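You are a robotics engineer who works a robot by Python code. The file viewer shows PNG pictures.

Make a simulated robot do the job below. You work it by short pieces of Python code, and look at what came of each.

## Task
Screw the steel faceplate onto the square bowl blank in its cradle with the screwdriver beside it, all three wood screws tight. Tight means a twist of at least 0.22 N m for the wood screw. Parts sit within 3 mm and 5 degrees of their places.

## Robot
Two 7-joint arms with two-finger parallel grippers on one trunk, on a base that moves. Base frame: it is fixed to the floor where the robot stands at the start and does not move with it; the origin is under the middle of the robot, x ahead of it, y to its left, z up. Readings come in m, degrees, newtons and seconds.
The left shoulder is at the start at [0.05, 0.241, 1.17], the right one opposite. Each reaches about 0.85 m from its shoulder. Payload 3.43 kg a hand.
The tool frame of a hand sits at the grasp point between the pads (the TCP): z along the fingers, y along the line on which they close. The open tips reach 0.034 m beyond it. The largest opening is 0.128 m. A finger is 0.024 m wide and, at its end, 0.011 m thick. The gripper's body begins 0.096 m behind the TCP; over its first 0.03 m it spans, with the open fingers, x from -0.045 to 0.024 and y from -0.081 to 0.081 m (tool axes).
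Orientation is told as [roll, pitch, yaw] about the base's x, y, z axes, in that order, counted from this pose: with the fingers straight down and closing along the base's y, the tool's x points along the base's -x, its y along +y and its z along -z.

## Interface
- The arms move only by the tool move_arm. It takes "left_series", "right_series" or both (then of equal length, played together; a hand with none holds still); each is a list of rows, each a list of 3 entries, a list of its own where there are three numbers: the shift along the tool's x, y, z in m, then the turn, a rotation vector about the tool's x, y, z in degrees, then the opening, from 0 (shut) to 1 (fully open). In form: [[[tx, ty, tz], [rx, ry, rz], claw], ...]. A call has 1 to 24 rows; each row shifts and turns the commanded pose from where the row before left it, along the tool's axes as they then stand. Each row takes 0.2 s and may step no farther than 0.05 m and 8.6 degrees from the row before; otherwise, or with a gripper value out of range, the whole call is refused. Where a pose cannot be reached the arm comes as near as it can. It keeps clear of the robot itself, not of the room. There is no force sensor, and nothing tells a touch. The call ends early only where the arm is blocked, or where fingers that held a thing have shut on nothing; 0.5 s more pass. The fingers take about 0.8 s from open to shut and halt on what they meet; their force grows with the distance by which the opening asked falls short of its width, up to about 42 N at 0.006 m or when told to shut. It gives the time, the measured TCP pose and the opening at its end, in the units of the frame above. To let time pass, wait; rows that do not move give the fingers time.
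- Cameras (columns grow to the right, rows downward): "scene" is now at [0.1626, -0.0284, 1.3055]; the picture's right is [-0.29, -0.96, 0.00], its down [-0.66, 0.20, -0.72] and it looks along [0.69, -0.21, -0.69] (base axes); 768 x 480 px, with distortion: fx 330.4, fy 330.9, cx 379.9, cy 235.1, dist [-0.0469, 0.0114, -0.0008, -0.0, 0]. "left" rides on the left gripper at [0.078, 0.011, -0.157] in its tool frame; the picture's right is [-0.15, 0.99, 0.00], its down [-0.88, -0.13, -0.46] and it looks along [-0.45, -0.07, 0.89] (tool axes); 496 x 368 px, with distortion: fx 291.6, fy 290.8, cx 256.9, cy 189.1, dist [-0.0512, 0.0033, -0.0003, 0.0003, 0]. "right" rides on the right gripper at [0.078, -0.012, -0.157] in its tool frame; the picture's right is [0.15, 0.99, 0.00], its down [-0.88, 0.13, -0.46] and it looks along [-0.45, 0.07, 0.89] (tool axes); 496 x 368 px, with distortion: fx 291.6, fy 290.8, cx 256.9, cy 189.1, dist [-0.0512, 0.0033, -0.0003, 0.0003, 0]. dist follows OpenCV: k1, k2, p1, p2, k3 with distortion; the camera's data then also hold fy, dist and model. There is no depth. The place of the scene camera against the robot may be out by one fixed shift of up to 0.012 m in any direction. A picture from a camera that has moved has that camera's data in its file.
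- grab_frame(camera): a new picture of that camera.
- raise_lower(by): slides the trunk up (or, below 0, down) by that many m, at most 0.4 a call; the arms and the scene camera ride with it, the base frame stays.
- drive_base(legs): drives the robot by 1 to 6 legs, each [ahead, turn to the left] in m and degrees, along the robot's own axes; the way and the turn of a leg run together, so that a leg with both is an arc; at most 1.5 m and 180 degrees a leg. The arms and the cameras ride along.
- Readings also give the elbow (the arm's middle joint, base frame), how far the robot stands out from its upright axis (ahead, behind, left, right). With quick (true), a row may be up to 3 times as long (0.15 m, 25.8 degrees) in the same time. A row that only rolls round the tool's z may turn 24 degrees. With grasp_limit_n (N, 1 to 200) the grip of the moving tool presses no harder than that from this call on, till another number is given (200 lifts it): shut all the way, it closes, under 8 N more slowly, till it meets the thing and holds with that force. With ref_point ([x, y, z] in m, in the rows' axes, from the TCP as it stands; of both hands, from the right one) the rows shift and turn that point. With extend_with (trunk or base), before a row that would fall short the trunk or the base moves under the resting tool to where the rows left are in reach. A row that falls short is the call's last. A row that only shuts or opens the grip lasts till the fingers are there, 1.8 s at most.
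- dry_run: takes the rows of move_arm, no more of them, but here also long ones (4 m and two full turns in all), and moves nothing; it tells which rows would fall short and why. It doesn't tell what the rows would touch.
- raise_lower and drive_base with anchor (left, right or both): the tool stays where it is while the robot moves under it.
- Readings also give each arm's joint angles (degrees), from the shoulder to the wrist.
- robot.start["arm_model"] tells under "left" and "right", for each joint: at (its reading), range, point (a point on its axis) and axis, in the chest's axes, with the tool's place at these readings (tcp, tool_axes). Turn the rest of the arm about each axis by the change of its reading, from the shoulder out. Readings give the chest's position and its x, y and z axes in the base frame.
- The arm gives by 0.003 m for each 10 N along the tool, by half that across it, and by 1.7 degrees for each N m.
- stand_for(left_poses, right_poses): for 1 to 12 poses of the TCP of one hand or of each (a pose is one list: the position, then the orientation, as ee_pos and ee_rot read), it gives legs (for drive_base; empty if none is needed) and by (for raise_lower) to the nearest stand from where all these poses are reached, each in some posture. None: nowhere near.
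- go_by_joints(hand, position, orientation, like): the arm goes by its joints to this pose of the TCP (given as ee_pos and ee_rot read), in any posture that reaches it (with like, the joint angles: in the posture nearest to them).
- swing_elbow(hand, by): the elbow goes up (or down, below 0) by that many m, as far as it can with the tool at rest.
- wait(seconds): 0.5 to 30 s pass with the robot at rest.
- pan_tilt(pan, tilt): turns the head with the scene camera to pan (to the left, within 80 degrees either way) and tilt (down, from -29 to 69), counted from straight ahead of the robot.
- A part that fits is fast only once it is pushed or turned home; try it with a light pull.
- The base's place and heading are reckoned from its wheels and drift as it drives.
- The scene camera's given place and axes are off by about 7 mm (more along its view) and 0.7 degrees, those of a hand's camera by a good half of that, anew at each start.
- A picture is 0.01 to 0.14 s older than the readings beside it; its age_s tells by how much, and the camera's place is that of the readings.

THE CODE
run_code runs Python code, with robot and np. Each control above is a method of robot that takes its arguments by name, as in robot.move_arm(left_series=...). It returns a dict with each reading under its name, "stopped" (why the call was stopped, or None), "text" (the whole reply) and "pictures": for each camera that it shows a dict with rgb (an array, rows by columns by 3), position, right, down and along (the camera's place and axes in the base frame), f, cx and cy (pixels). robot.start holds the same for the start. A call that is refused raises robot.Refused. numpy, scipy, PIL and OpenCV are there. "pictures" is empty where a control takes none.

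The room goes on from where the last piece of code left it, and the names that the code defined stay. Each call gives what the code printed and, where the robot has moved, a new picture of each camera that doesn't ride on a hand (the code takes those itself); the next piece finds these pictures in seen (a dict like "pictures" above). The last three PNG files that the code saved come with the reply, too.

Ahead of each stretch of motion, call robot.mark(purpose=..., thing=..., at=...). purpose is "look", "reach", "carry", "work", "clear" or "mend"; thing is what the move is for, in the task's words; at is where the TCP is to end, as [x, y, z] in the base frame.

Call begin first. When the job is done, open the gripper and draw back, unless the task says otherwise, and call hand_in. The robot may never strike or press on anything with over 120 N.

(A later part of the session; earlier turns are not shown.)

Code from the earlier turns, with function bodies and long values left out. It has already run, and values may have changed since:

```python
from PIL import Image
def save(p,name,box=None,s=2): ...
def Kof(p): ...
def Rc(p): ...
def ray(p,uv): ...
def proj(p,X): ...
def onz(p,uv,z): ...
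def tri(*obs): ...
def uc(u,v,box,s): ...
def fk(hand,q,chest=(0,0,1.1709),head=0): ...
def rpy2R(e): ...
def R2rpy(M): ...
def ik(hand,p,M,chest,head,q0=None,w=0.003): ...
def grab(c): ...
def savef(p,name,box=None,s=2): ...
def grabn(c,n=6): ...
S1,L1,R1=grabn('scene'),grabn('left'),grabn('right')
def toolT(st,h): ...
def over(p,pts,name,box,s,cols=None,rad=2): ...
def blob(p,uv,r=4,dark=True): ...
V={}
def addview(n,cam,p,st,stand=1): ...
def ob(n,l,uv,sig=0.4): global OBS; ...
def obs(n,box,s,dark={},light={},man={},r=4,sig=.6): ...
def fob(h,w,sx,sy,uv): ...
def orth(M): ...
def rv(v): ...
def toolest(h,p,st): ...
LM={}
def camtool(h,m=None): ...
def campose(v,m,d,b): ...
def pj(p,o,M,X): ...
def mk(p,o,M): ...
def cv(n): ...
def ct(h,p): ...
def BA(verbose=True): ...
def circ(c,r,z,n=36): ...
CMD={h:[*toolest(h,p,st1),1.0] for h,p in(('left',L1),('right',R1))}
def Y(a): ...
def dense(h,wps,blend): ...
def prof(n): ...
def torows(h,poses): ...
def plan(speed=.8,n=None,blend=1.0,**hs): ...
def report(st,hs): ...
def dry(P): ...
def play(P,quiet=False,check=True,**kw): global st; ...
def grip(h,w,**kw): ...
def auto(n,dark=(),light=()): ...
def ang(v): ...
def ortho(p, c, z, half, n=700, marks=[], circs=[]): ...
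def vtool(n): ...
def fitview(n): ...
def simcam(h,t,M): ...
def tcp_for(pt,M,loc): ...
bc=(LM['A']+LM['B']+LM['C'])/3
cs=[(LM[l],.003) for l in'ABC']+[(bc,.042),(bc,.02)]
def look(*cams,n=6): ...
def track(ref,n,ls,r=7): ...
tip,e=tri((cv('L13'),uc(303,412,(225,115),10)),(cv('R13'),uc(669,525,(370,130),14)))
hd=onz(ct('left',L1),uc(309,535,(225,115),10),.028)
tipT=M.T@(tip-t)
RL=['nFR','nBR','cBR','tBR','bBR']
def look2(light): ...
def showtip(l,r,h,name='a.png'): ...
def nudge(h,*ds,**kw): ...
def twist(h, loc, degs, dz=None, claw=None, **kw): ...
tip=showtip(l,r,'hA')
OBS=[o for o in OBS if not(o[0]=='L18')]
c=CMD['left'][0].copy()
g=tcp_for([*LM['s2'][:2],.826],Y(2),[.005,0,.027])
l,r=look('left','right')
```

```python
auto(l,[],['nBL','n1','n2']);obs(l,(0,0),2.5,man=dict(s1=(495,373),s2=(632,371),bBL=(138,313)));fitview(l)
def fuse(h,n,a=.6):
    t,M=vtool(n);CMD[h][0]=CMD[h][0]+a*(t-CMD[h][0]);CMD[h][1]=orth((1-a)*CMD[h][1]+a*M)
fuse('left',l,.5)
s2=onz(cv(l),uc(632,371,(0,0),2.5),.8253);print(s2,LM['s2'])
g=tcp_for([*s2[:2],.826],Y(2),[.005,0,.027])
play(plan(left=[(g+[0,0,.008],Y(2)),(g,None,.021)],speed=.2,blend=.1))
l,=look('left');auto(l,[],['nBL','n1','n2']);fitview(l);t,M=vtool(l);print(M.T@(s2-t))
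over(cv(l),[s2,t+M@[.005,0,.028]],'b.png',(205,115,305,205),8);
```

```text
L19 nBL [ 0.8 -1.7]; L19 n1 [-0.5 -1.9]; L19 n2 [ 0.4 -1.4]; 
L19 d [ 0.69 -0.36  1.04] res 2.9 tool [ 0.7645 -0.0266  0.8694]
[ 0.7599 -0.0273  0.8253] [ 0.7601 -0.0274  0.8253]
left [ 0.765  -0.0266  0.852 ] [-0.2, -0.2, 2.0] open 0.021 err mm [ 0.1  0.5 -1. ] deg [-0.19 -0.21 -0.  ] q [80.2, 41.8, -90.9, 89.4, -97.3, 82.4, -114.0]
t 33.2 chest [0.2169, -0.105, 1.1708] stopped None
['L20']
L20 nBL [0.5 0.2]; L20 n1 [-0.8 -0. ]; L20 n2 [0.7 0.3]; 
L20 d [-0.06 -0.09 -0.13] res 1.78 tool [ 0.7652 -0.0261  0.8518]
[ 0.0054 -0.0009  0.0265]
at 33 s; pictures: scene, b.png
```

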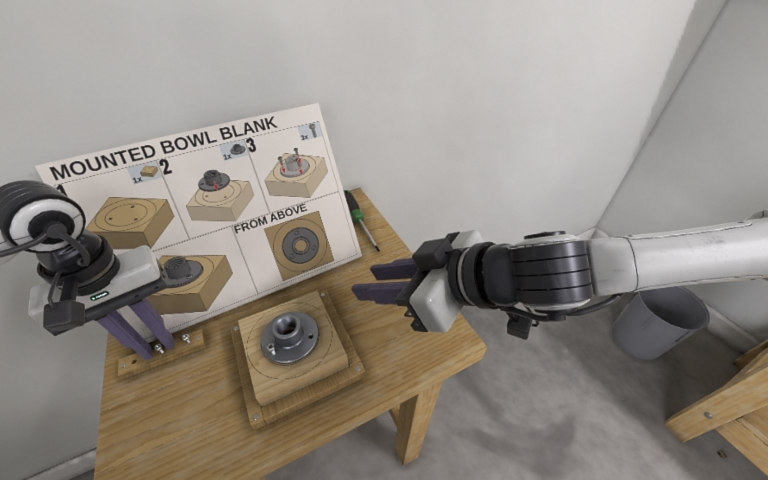

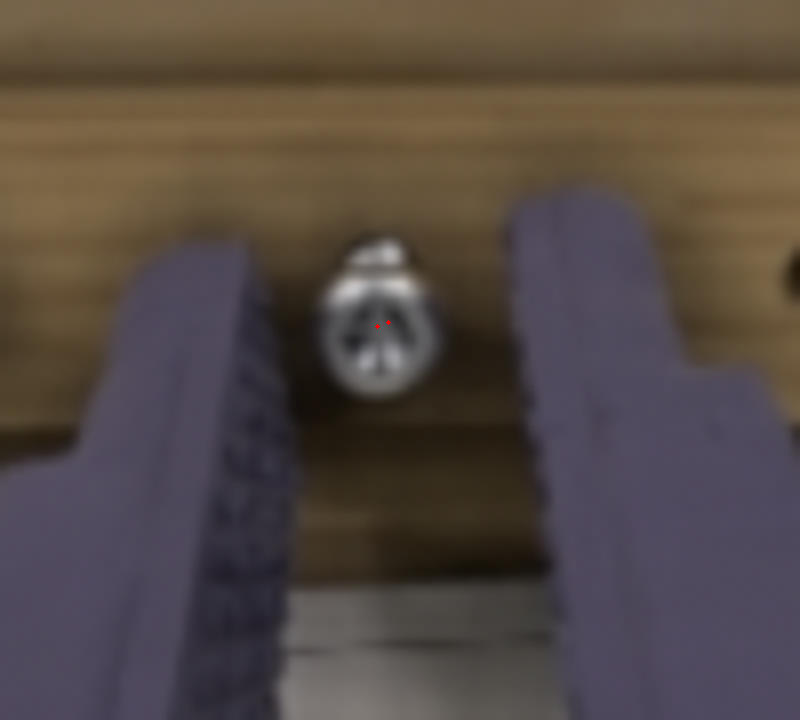

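```python
fuse('left',l,.5);c,M,_=CMD['left'];c=c+[0,-.0008,.0008]
play(dict(left=[(c,M,.018/.128),(c,M,0)]),check=False)
l0,=look('left',n=3)
g=tcp_for([*(0.5*LM['C']+.5*LM['hC'])[:2],.889],Y(2),[.0054,0,.0275])
robot.mark(purpose="carry",thing="wood screw",at=[float(g[0]),float(g[1]),.90])
play(plan(left=[(c+[0,0,.03],None),(c+[-.005,-.008,.085],None),(g+[0,.008,.022],None),(g,None)],speed=.6,blend=.7))
l,r=look('left','right');track('R10',r,RL);fitview(r)
save(V[l]['p'],'a.png',None,2.5);save(V[r]['p'],'b.png',(320,130,400,210),14)
Image.fromarray(np.hstack([over(cv(l0),[],None,(225,115,285,205),10),over(cv(l),[],None,(225,115,285,205),10)])).save('c.png')
```

```text
left [ 0.7647 -0.0267  0.8535] [-0.1, -0.1, 2.1] open 0.01 err mm [-0.4  0.7  0.3] deg [-0.02 -0.02  0.09] q [80.3, 41.7, -90.8, 89.3, -97.3, 82.5, -113.9]
t 34.4 chest [0.2169, -0.105, 1.1708] stopped None
['L21']
left [ 0.6854 -0.2108  0.9168] [-0.4, 0.0, 1.9] open 0.01 err mm [-1.7 -0.5  0.3] deg [-0.33  0.07 -0.11] q [86.8, 14.8, -88.9, 83.9, -93.0, 89.6, -93.0]
t 37.3 chest [0.2169, -0.105, 1.1707] stopped None
['L22', 'R22']
tBR [0.5 0. ] 0.99; cBR [ 0.125 -0.375] 0.99; bBR [ 0.875 -0.125] 0.98; nFR [ 0.125 -1.5  ] 0.82; nBR [ 0.375 -0.375] 0.93; 
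R22 d [ 0.18 -0.45 -0.42] res 1.63 tool [ 0.6162 -0.3458  0.9237]
at 37 s; pictures: scene, a.png, b.png, c.png
```

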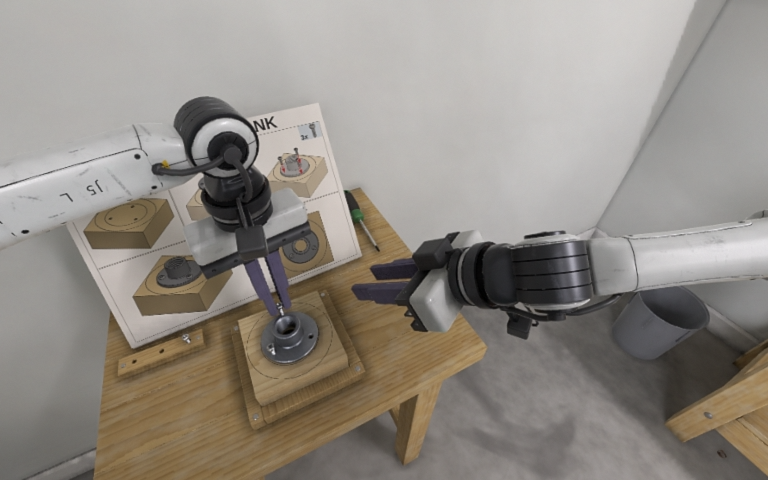

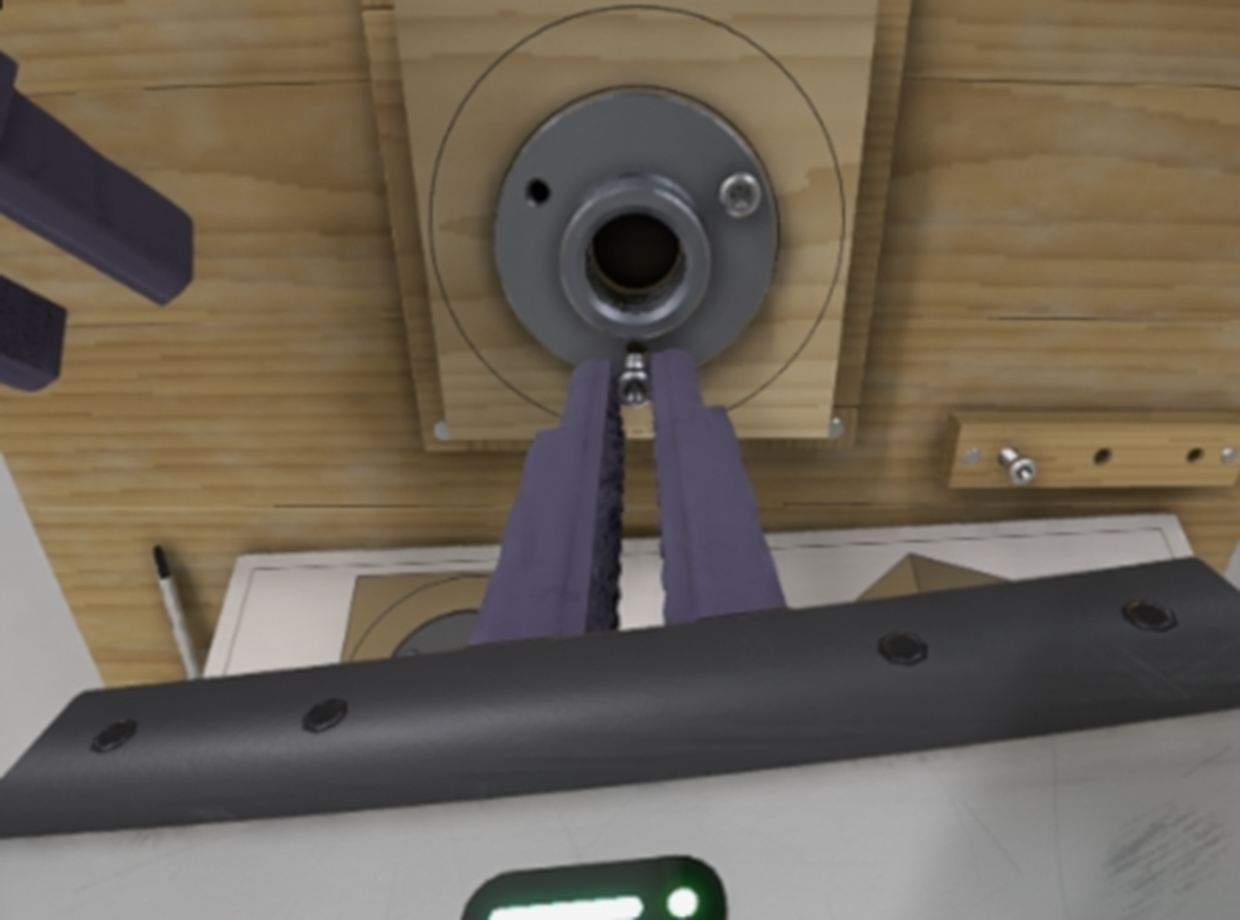

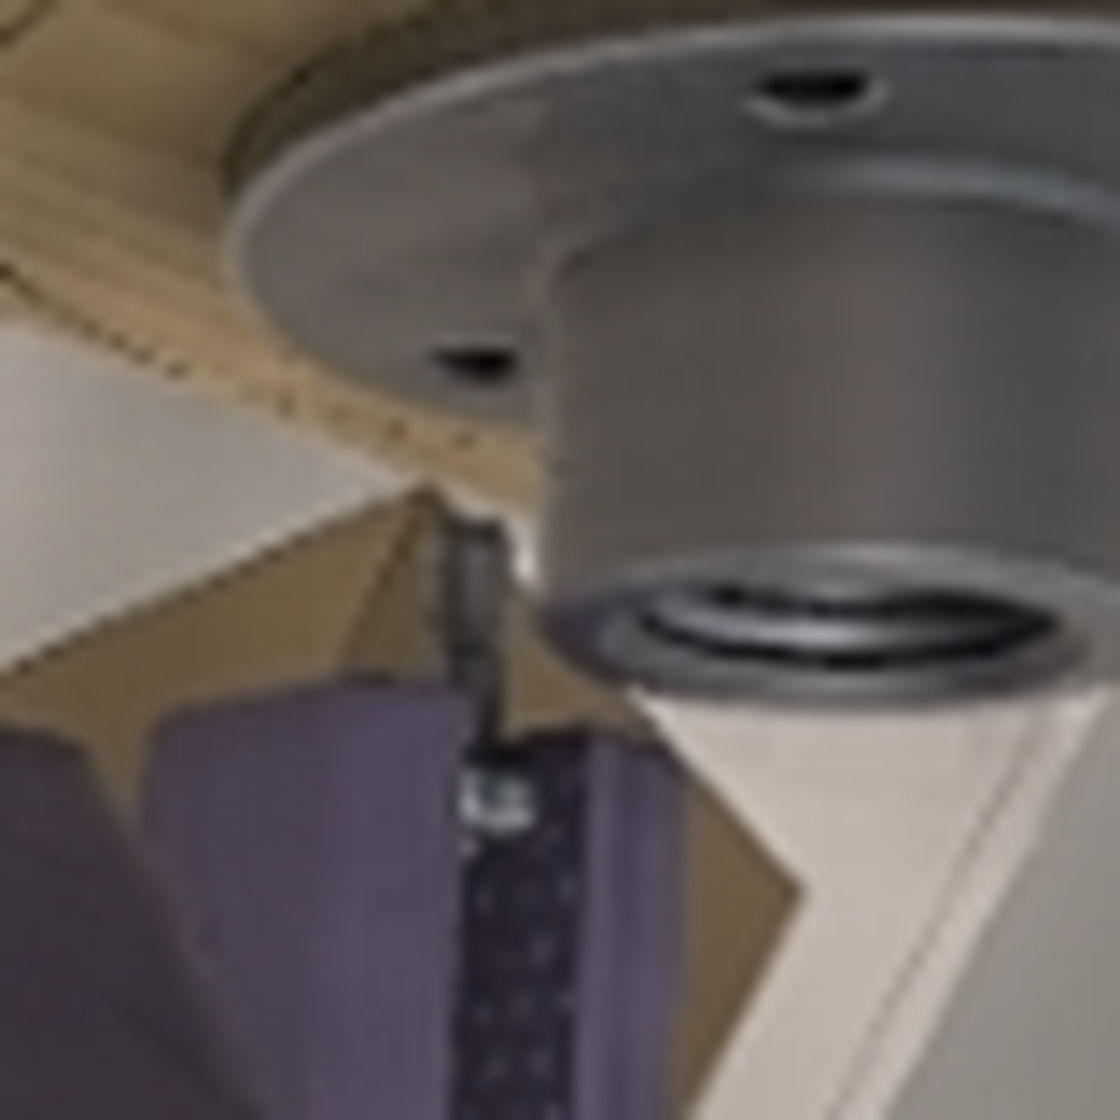

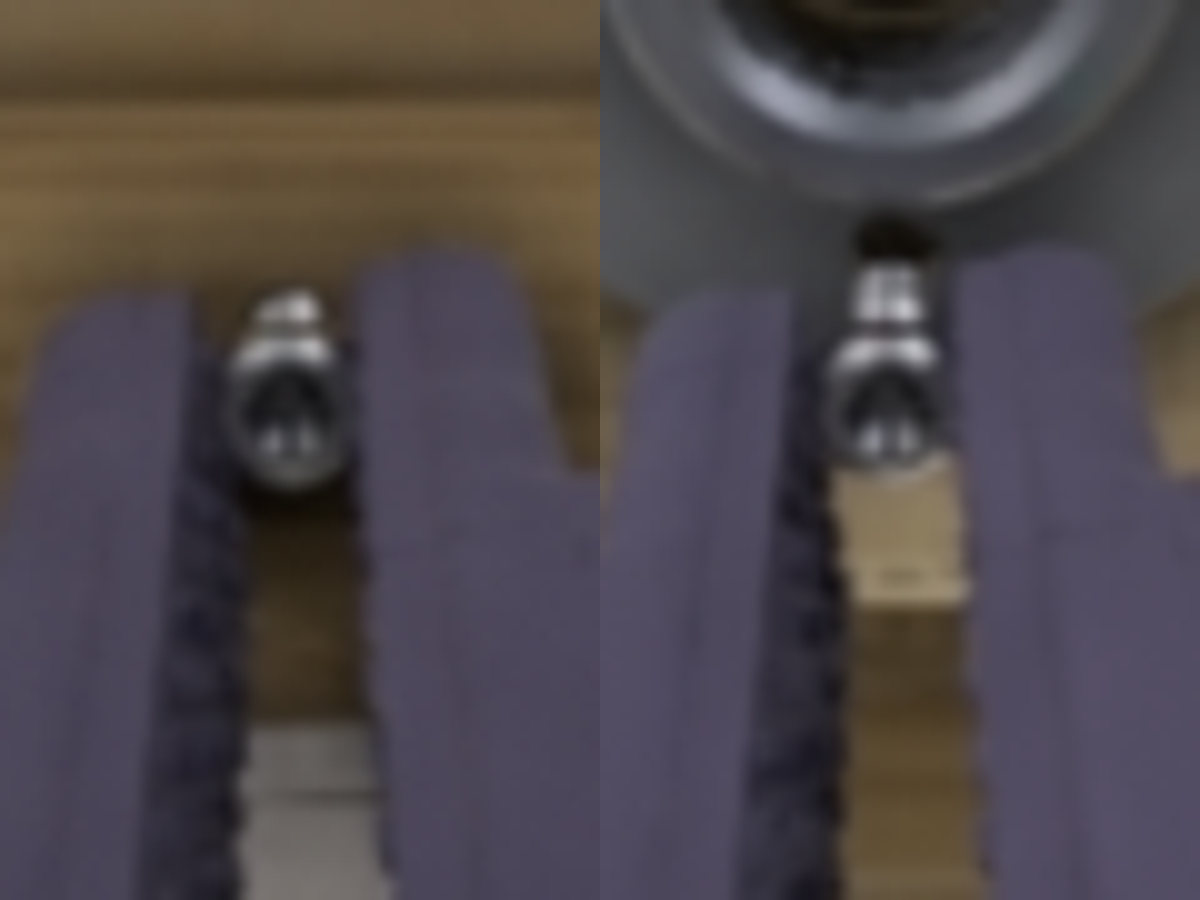

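```python
auto(l,['hB'],['n1','n2']);obs(l,(0,0),2.5,man=dict(s1=(1021,471),tip=(157,545),cBR=(238,556),cBL=(1175,516)))
ob(l,'hC',uc(296,252,(225,115),10),.5)
obs(r,(320,130),14,man=dict(hB=(815,90),hC=(476,365)),sig=.4)
keep=['L14','L15','L16','L17','R14','R15','R16','R17','R18']
OBS=[o for o in OBS if o[0] not in keep]
BA(False)
for k in ['A','B','C','hA','hB','hC','s1','tip']:print(k,LM[k])
t,M=vtool(l);print('tool',t,R2rpy(M),CMD['left'][0])
tip,e=tri((cv(l),uc(290,297,(225,115),10)),(cv(r),uc(472,530,(320,130),14)));tipT=M.T@(tip-t);print(tip,e,tipT)
hd=onz(ct('left',L1),uc(289,410,(225,115),10),tipT[2]-.021);print('head',hd,t+M@hd)
def showtip(l,r,h,name='a.png'):
    t,M=vtool(l);tip=t+M@tipT;print('tip',tip,'minus hole',((tip-LM[h])*1e3).round(1),'minus pilot',((tip-LM[h[1]])*1e3).round(1))
    pts=circ(LM[h],.0033,LM[h][2],12)+circ(tip,.003,tip[2],12);cols=[(255,0,0)]*12+[(0,255,0)]*12
    u,v=proj(cv(r),LM[h])[0].round().astype(int);u2,v2=proj(cv(l),tip)[0].round().astype(int)
    a=over(cv(l),pts,None,(u2-20,v2-20,u2+20,v2+30),16,cols);b=over(cv(r),pts,None,(u-20,v-12,u+20,v+38),16,cols)
    Image.fromarray(np.hstack([a,b])).save(name);return tip
showtip(l,r,'hC')
bc=(LM['A']+LM['B']+LM['C'])/3;cs=[(LM[k],.003) for k in'ABC']+[(bc,.042)]
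Image.fromarray(np.hstack([ortho(cv(l),bc,bc[2]+.005,.05,701,circs=cs),ortho(cv(l),bc,bc[2],.07,701,circs=[(bc,.0623)])])).save('b.png')
```

```text
L22 hB [ 1.2 -1.1]; L22 n1 [0.7 0.1]; Traceback (most recent call last):
  File "code34", line 2, in <module>
    auto(l,['hB'],['n1','n2']);obs(l,(0,0),2.5,man=dict(s1=(1021,471),tip=(157,545),cBR=(238,556),cBL=(1175,516)))
    ~~~~^^^^^^^^^^^^^^^^^^^^^^
  File "code12", line 21, in auto
    b=blob(p,uv,r,l in dark);print(n,l,(np.array(b)-uv).round(1),end='; ');ob(n,l,b,.3 if l in'ABC' else .5)
  File "code9", line 8, in blob
    d=np.hypot(xx-u,yy-v);bg=np.median(G[(d>r)&(d<r+2)])
                                       ~^^^^^^^^^^^^^^^
IndexError: boolean index did not match indexed array along axis 1; size of axis is 14 but size of corresponding boolean axis is 17
at 37 s; pictures: none, as the robot has not moved
```

```python
obs(l,(0,0),2.5,man=dict(s1=(1021,471),tip=(157,545),cBR=(238,556),cBL=(1175,516),n2=(1229,456)))
ob(l,'hC',uc(296,252,(225,115),10),.5)
obs(r,(320,130),14,man=dict(hB=(815,90),hC=(476,365)),sig=.4)
drop=['L14','L15','L16','L17','R14','R15','R16','R17','R18']
OBS=[o for o in OBS if o[0] not in drop]
BA(False)
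for k in ['A','B','C','hA','hB','hC','s1','tip']:print(k,LM[k])
t,M=vtool(l);print('tool',t,R2rpy(M),CMD['left'][0])
tip,e=tri((cv(l),uc(290,297,(225,115),10)),(cv(r),uc(472,530,(320,130),14)));tipT=M.T@(tip-t);print(tip,e,tipT)
hd=onz(ct('left',L1),uc(289,410,(225,115),10),tipT[2]-.021);print('head',hd,t+M@hd)
def showtip(l,r,h,name='a.png'):
    t,M=vtool(l);tip=t+M@tipT;print('tip',tip,'minus hole',((tip-LM[h])*1e3).round(1),'minus pilot',((tip-LM[h[1]])*1e3).round(1))
    pts=circ(LM[h],.0033,LM[h][2],12)+circ(tip,.003,tip[2],12);cols=[(255,0,0)]*12+[(0,255,0)]*12
    u,v=proj(cv(r),LM[h])[0].round().astype(int);u2,v2=proj(cv(l),tip)[0].round().astype(int)
    a=over(cv(l),pts,None,(u2-20,v2-20,u2+20,v2+30),16,cols);b=over(cv(r),pts,None,(u-20,v-12,u+20,v+38),16,cols)
    Image.fromarray(np.hstack([a,b])).save(name);return tip
showtip(l,r,'hC')
bc=(LM['A']+LM['B']+LM['C'])/3;cs=[(LM[k],.003) for k in'ABC']+[(bc,.042)]
Image.fromarray(np.hstack([ortho(cv(l),bc,bc[2]+.005,.05,701,circs=cs),ortho(cv(l),bc,bc[2],.07,701,circs=[(bc,.0623)])])).save('b.png')
```

```text
A [ 0.6364 -0.1774  0.8507]
B [ 0.6303 -0.2326  0.8506]
C [ 0.6805 -0.2105  0.8506]
hA [ 0.6371 -0.1777  0.8551]
hB [ 0.6312 -0.2331  0.8549]
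hC [ 0.6819 -0.2106  0.8551]
s1 [ 0.7556 -0.067   0.8257]
tip [ 0.762  -0.4393  0.8053]
tool [ 0.6864 -0.2104  0.9171] [-0.3411  0.071   1.9953] [ 0.6871 -0.2103  0.9165]
[ 0.6811 -0.2108  0.8681] [0.0003, 0.0003] [0.0053 0.     0.049 ]
head [0.0044 0.     0.028 ] [ 0.682  -0.2106  0.8891]
tip [ 0.6811 -0.2108  0.8681] minus hole [-0.8 -0.2 13. ] minus pilot [ 0.6 -0.4 17.5]
at 37 s; pictures: a.png, b.png
```

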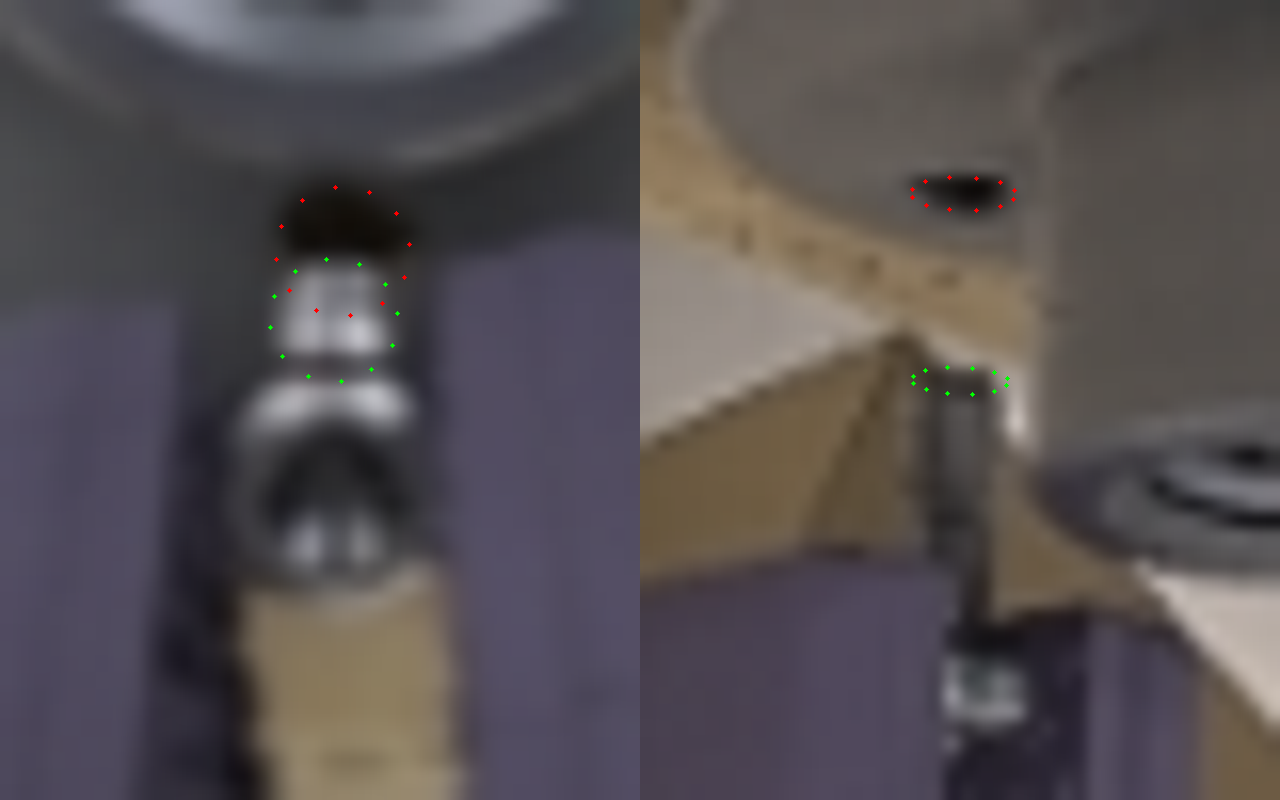

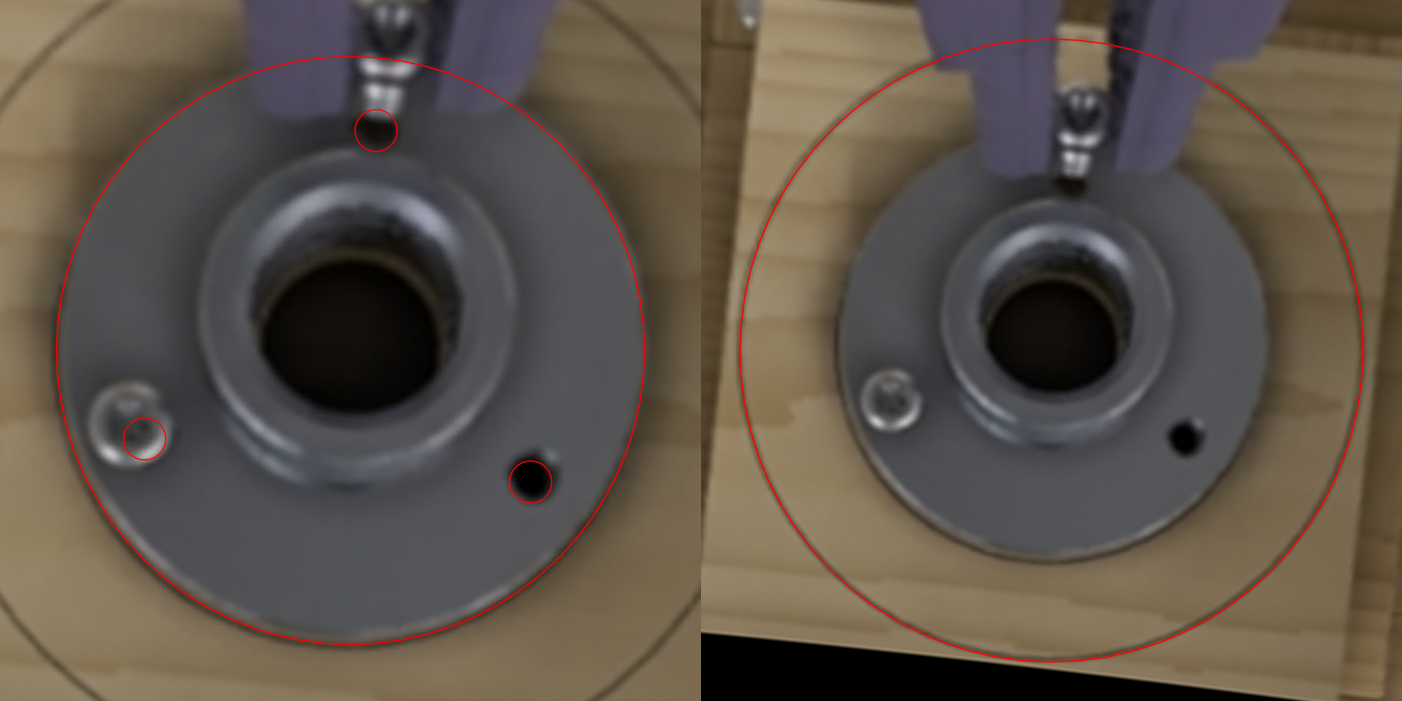

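```python
nudge('left',[0,.1,-3],[.1,.2,-7.5],[.1,.2,-10.5])
def look3(dark,light):
    l,r=look('left','right');auto(l,dark,light);fitview(l);track('R10',r,RL);fitview(r);return l,r
l,r=look3(['hB'],['n1']);tip=showtip(l,r,'hC')
```

```text
left [ 0.6867 -0.2105  0.9066] [-0.4, 0.0, 1.9] open 0.01 err mm [-0.5 -0.4  0.6] deg [-0.33  0.07 -0.11] q [85.9, 14.8, -89.5, 83.8, -93.8, 88.7, -93.1]
t 38.2 chest [0.2169, -0.105, 1.1706] stopped None
['L23', 'R23']
L23 hB [-0.  -0.2]; L23 n1 [-0.4 -0.1]; 
L23 d [0.08 0.08 0.12] res 0.48 tool [ 0.6866 -0.2106  0.907 ]
tBR [0.625 0.125] 0.99; cBR [ 0.125 -0.25 ] 0.99; bBR [ 0.75  -0.125] 0.99; nFR [ 0.25  -1.125] 0.87; nBR [ 0.625 -0.125] 0.91; 
R23 d [ 0.15 -0.17 -0.14] res 1.41 tool [ 0.6161 -0.3457  0.9238]
tip [ 0.6813 -0.2111  0.8579] minus hole [-0.7 -0.5  2.8] minus pilot [ 0.8 -0.6  7.3]
at 38 s; pictures: scene, a.png
```

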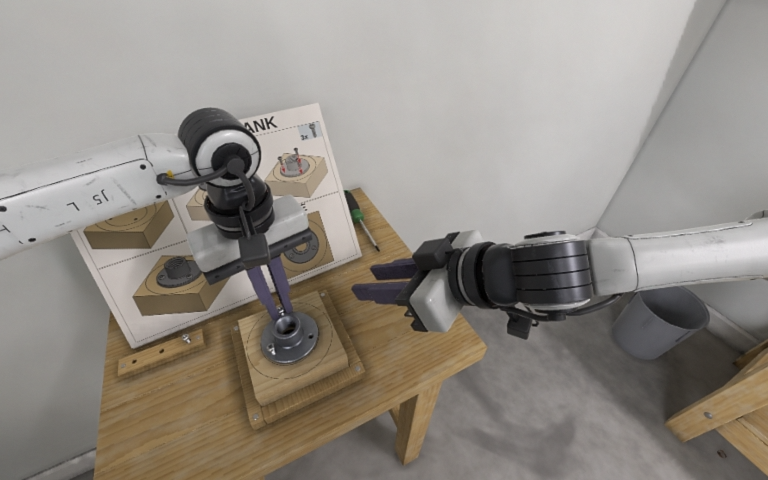

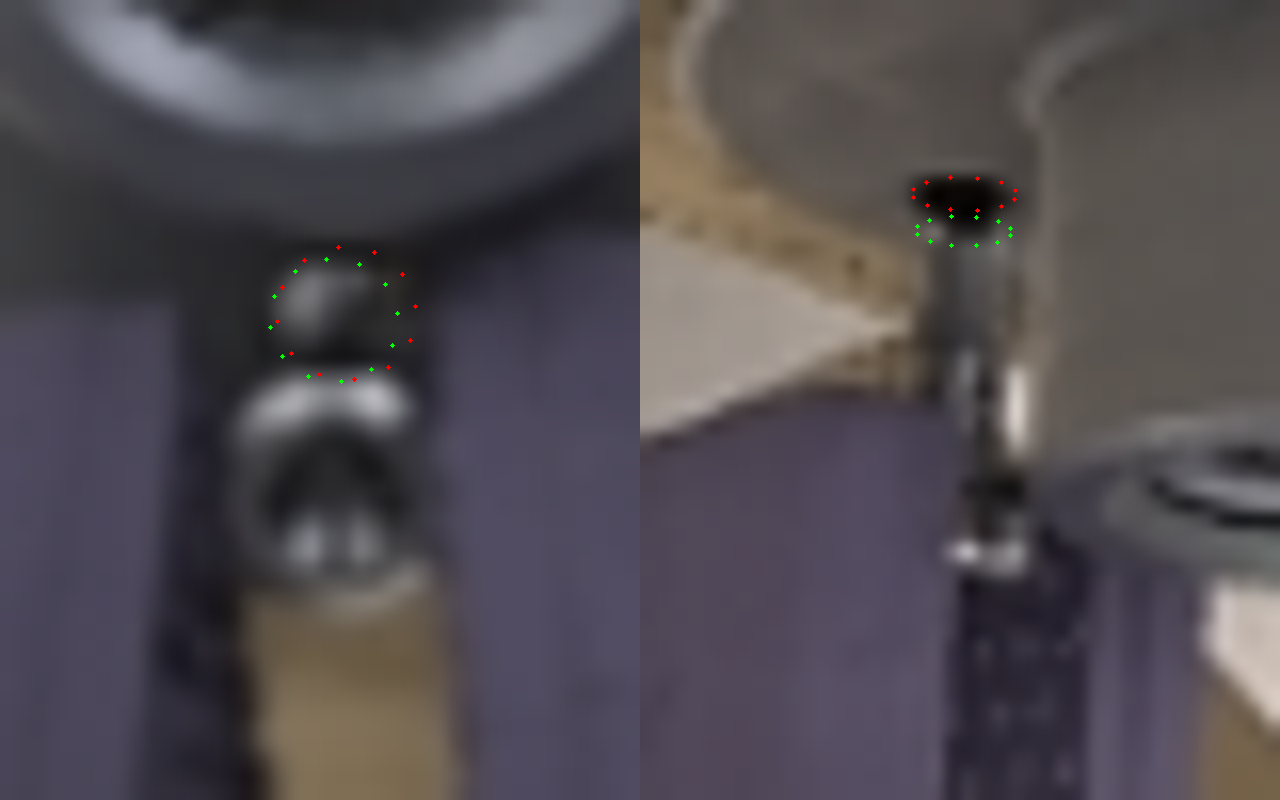

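```python
nudge('left',[.1,.6,-1.5],[0,.6,-4],[-.5,.6,-6.5],[-.6,.6,-8.8])
l,r=look3(['hB'],['n1']);tip=showtip(l,r,'hC')
if tip[2]<.8525:
    robot.mark(purpose="work",thing="wood screw",at=[float(x) for x in CMD['left'][0]])
    twist('left',tipT,[6,12,18],[0,-.2,-.4])
    l,r=look3(['hB'],['n1']);tip=showtip(l,r,'hC','b.png')
```

```text
left [ 0.6873 -0.2096  0.8976] [-0.3, 0.1, 2.1] open 0.01 err mm [ 0.7 -0.1  0.4] deg [-0.23  0.17  0.09] q [85.1, 14.8, -90.0, 83.6, -94.5, 87.9, -93.1]
t 39.4 chest [0.2169, -0.1049, 1.1706] stopped None
['L24', 'R24']
L24 hB [1.8 0.5]; L24 n1 [ 0.3 -0.3]; 
L24 d [-0.28 -0.68  0.36] res 1.27 tool [ 0.6872 -0.2096  0.8972]
tBR [0.375 0.   ] 0.99; cBR [ 0.25 -0.25] 0.99; bBR [0.75 0.  ] 0.99; nFR [ 0.125 -1.25 ] 0.73; nBR [ 0.375 -0.25 ] 0.91; 
R24 d [ 0.11 -0.31 -0.35] res 1.43 tool [ 0.6161 -0.3456  0.9237]
tip [ 0.6819 -0.2101  0.8481] minus hole [-0.   0.5 -7. ] minus pilot [ 1.4  0.4 -2.5]
left [ 0.6863 -0.2106  0.8972] [-0.1, -0.1, -16.0] open 0.01 err mm [-0.1  0.6  0.4] deg [-0.03 -0.02 -0.01] q [85.4, 14.3, -90.5, 83.2, -94.3, 87.8, -111.1]
t 40.4 chest [0.2169, -0.1048, 1.1707] stopped None
['L25', 'R25']
L25 hB [ 1.5 -1. ]; L25 n1 [ 0.5 -0.3]; 
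L25 d [ 0.06 -0.71  0.29] res 1.06 tool [ 0.6866 -0.2113  0.8974]
tBR [0.5 0. ] 0.99; cBR [ 0.125 -0.25 ] 0.99; bBR [0.75 0.  ] 0.99; nFR [ 0.125 -1.375] 0.8; nBR [ 0.25  -0.375] 0.95; 
R25 d [ 0.12 -0.32 -0.3 ] res 1.51 tool [ 0.6161 -0.3456  0.9237]
tip [ 0.6816 -0.2099  0.8484] minus hole [-0.3  0.7 -6.7] minus pilot [ 1.1  0.6 -2.2]
at 40 s; pictures: scene, a.png, b.png
```

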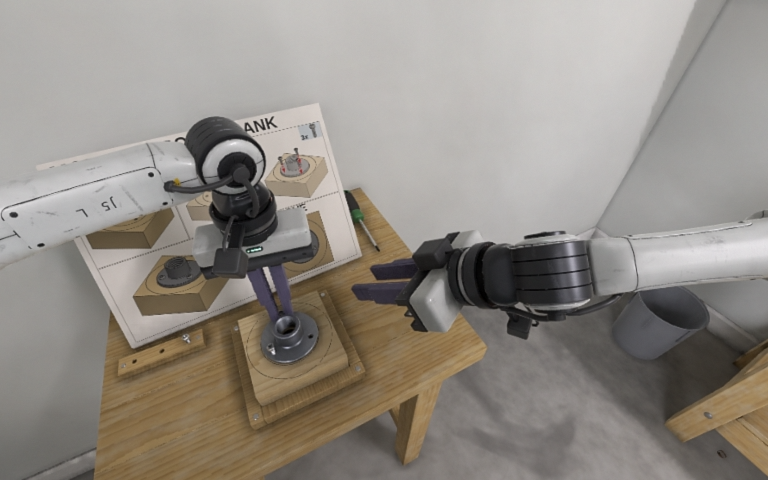

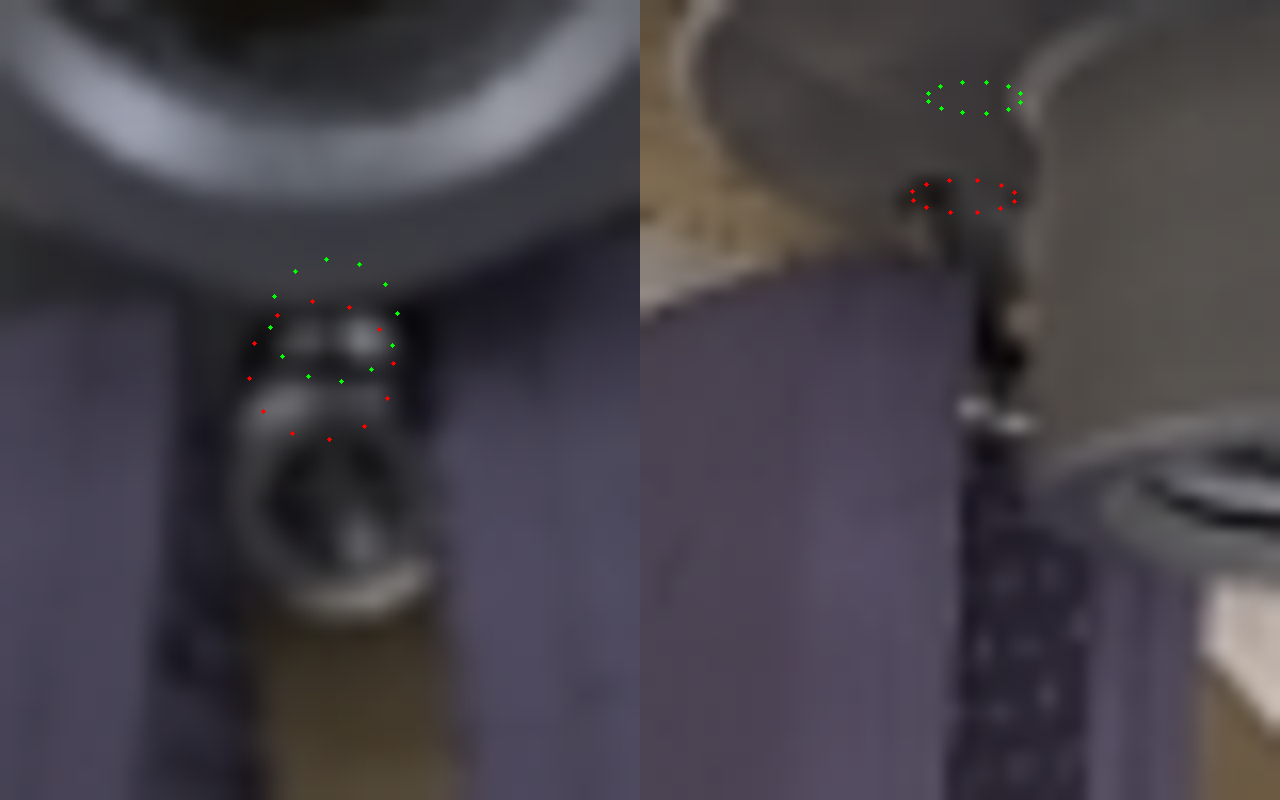

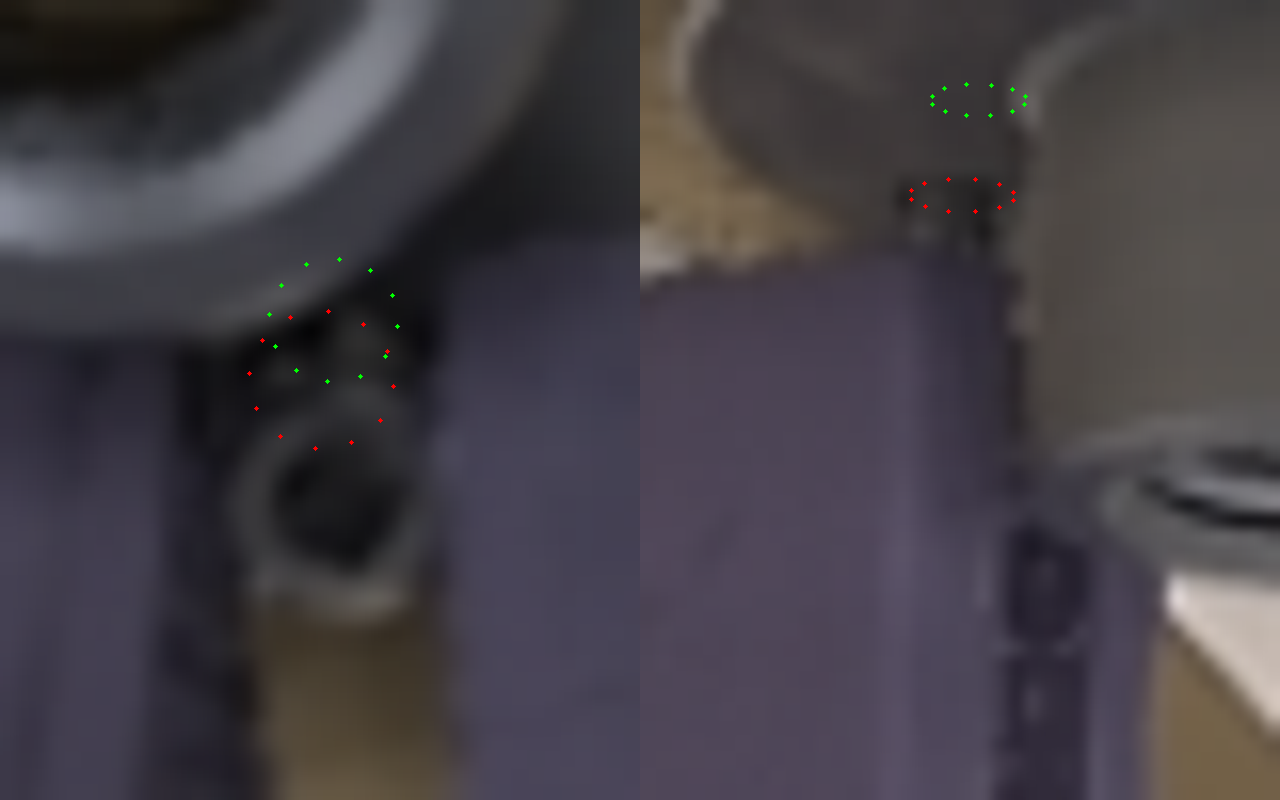

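```python
robot.mark(purpose="clear",thing="wood screw",at=[float(x) for x in CMD['left'][0]+[0,0,.04]])
fuse('left',l,.5)
grip('left',.024)
c=CMD['left'][0].copy()
g=tcp_for([*LM['s1'][:2],.826],Y(62),[-.005,0,.027])
robot.mark(purpose="reach",thing="wood screw",at=[float(x) for x in g])
play(plan(left=[(c+[0,0,.035],None),(g+[-.004,-.006,.055],Y(56),.024),(g+[0,0,.018],Y(62))],speed=.9,blend=.35))
l,r=look('left','right');save(V[l]['p'],'a.png',None,2.5);save(V[r]['p'],'b.png',(320,110,460,230),8)
```

```text
left [ 0.6863 -0.2105  0.8966] [0.0, -0.1, -16.2] open 0.0237 err mm [-0.2  0.7 -0.5] deg [ 0.09 -0.02 -0.21] q [85.3, 14.3, -90.6, 83.3, -94.3, 87.7, -111.2]
t 41.2 chest [0.2169, -0.1051, 1.1706] stopped None
left [ 0.753  -0.0712  0.8708] [0.1, 0.3, 62.0] open 0.0237 err mm [-0.3  0.2 -0.2] deg [-0.22  0.23 -0.  ] q [81.5, 35.9, -89.3, 88.5, -96.6, 85.4, -49.3]
t 44.4 chest [0.2169, -0.105, 1.1707] stopped None
['L26', 'R26']
at 44 s; pictures: scene, a.png, b.png
```

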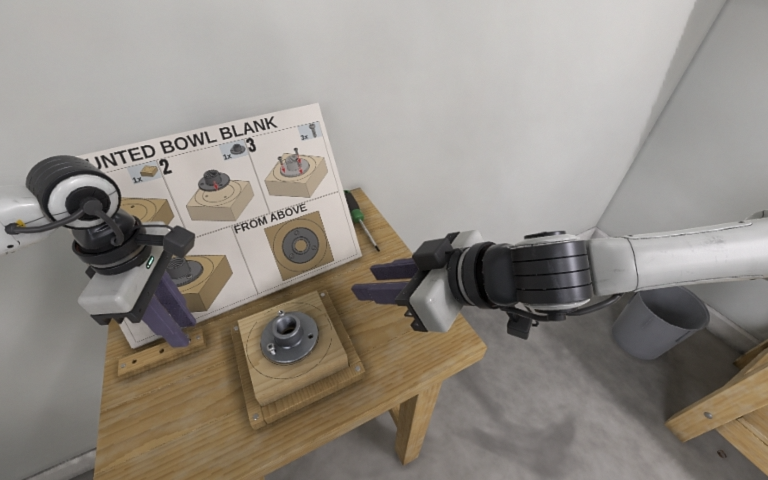

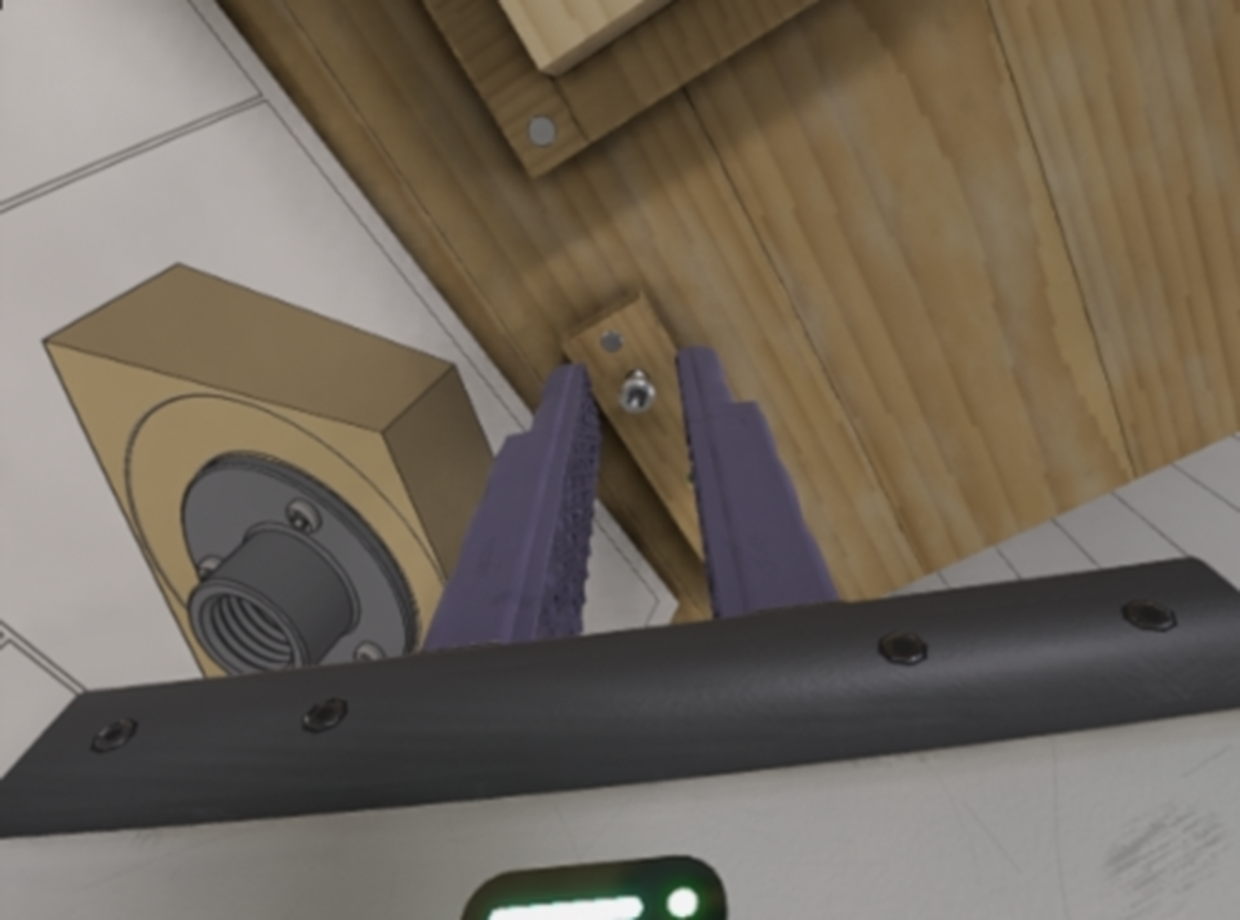

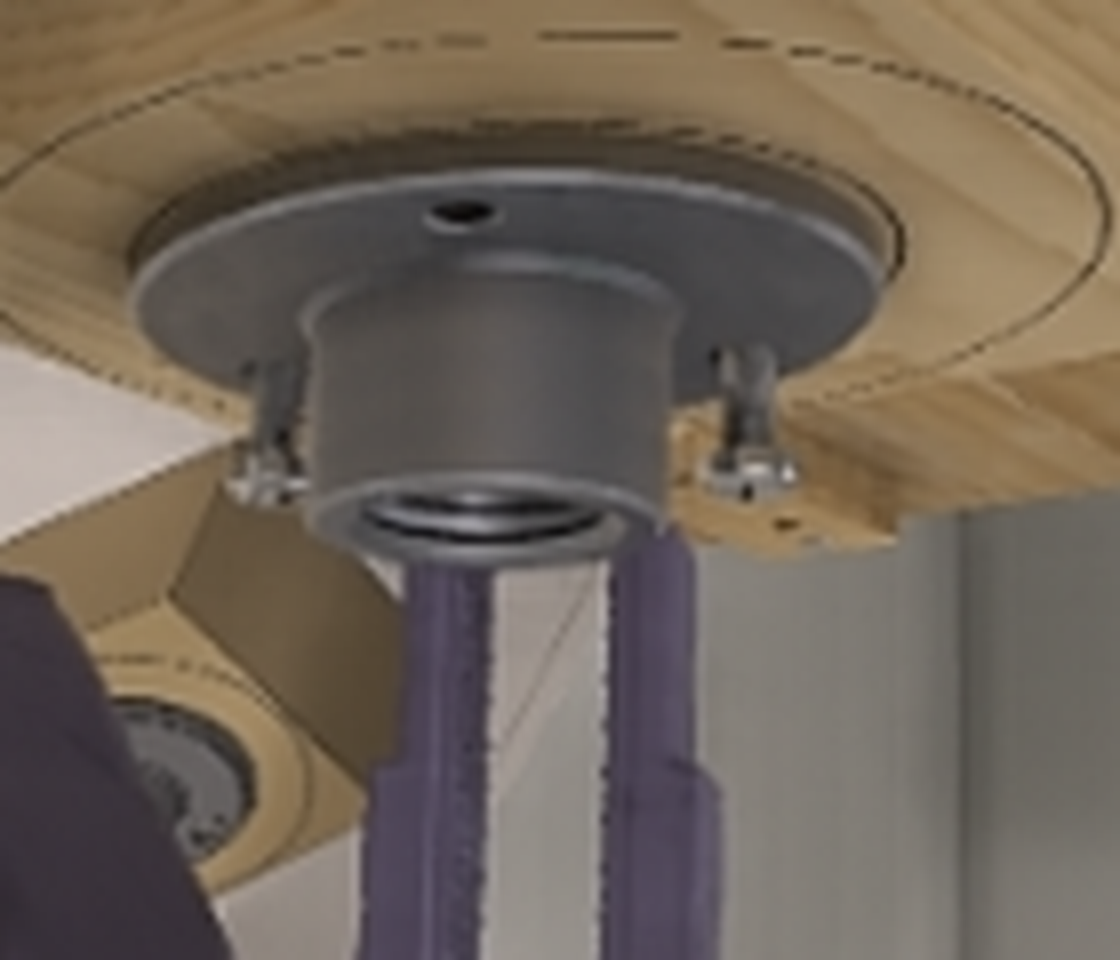

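```python
auto(l,[],['nBL','n1']);obs(l,(0,0),2.5,man=dict(s1=(637,395)));fitview(l)
fuse('left',l,.5)
s1=onz(cv(l),uc(637,395,(0,0),2.5),.8255);print(s1,LM['s1'])
g=tcp_for([*s1[:2],.826],Y(62),[-.005,0,.027])
play(plan(left=[(g+[0,0,.008],Y(62)),(g,None,.021)],speed=.2,blend=.1))
l,=look('left');auto(l,[],['nBL','n1']);fitview(l);t,M=vtool(l);print(M.T@(s1-t))
over(cv(l),[s1,t+M@[-.005,0,.028]],'b.png',(205,115,305,205),8);
```

```text
L26 nBL [-0.5 -1.5]; L26 n1 [-0.3 -1.4]; 
L26 d [0.36 0.76 0.15] res 0.59 tool [ 0.7534 -0.0698  0.8704]
[ 0.7554 -0.0669  0.8255] [ 0.7556 -0.067   0.8257]
left [ 0.7533 -0.0721  0.8534] [0.0, 0.3, 62.0] open 0.0208 err mm [ 0.2 -0.8  0.4] deg [-0.26  0.14  0.  ] q [79.8, 35.4, -90.0, 87.7, -97.8, 83.7, -49.4]
t 45.3 chest [0.2169, -0.105, 1.1706] stopped None
['L27']
L27 nBL [-1.3 -0.6]; L27 n1 [-1.4 -0.6]; 
L27 d [-0.37  0.68  0.02] res 0.75 tool [ 0.753  -0.0709  0.8531]
[-0.0048 -0.0003  0.0275]
at 45 s; pictures: scene, b.png
```

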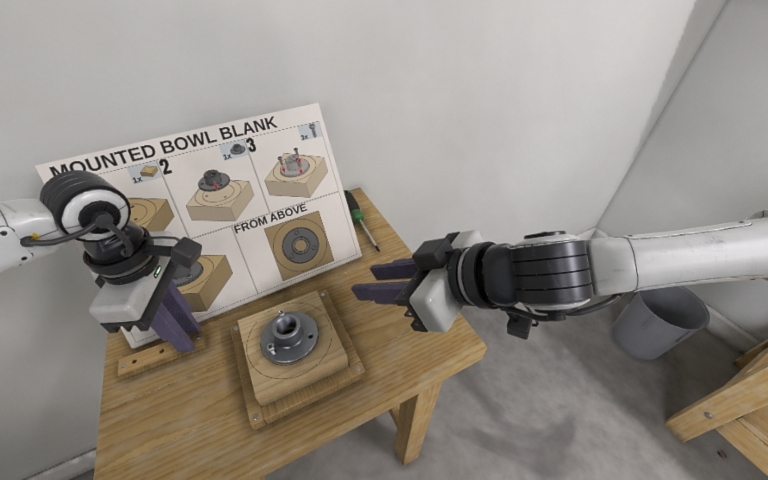

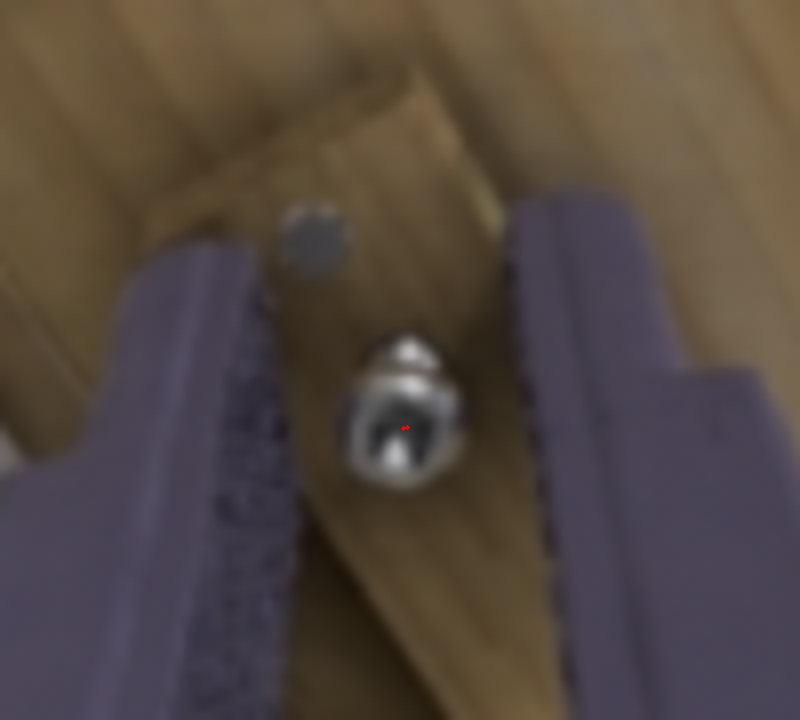

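```python
fuse('left',l,.5)
grip('left',0)
c=CMD['left'][0].copy()
g=tcp_for([*(0.5*LM['B']+.5*LM['hB'])[:2],.889],Y(58),[-.0045,0,.0275])
robot.mark(purpose="carry",thing="wood screw",at=[float(g[0]),float(g[1]),.90])
P=plan(left=[(c+[0,0,.03],None),(c+[-.005,-.008,.095],None),(g+[0,0,.034],Y(58)),(g,None)],speed=.6,blend=.7)
play(P)
l,r=look('left','right');track('R10',r,RL);fitview(r)
save(V[l]['p'],'a.png',None,2.5);save(V[r]['p'],'b.png',(340,115,420,195),14)
over(cv(l),[],'c.png',(225,115,285,205),10);
```

```text
left [ 0.7533 -0.072   0.8535] [0.0, 0.3, 62.0] open 0.0098 err mm [ 0.3 -0.9  0.5] deg [-0.16  0.05  0.03] q [79.8, 35.5, -90.0, 87.8, -97.8, 83.7, -49.4]
t 46.5 chest [0.2169, -0.105, 1.1706] stopped None
left [ 0.629  -0.2378  0.9155] [0.0, 0.0, 57.8] open 0.0098 err mm [ 0.6 -1.2 -1. ] deg [ 0.   0.  -0.2] q [87.0, 10.1, -89.5, 89.8, -92.9, 90.0, -26.6]
t 49.5 chest [0.2181, -0.1043, 1.1686] stopped None
['L28', 'R28']
tBR [0.5 0. ] 0.99; cBR [ 0.25 -0.25] 0.99; bBR [ 0.75  -0.125] 0.99; nFR [ 0.25 -1.25] 0.73; nBR [ 0.5  -0.25] 0.91; 
R28 d [ 0.12 -0.29 -0.32] res 1.25 tool [ 0.6161 -0.3457  0.9237]
at 50 s; pictures: scene, a.png, b.png, c.png
```

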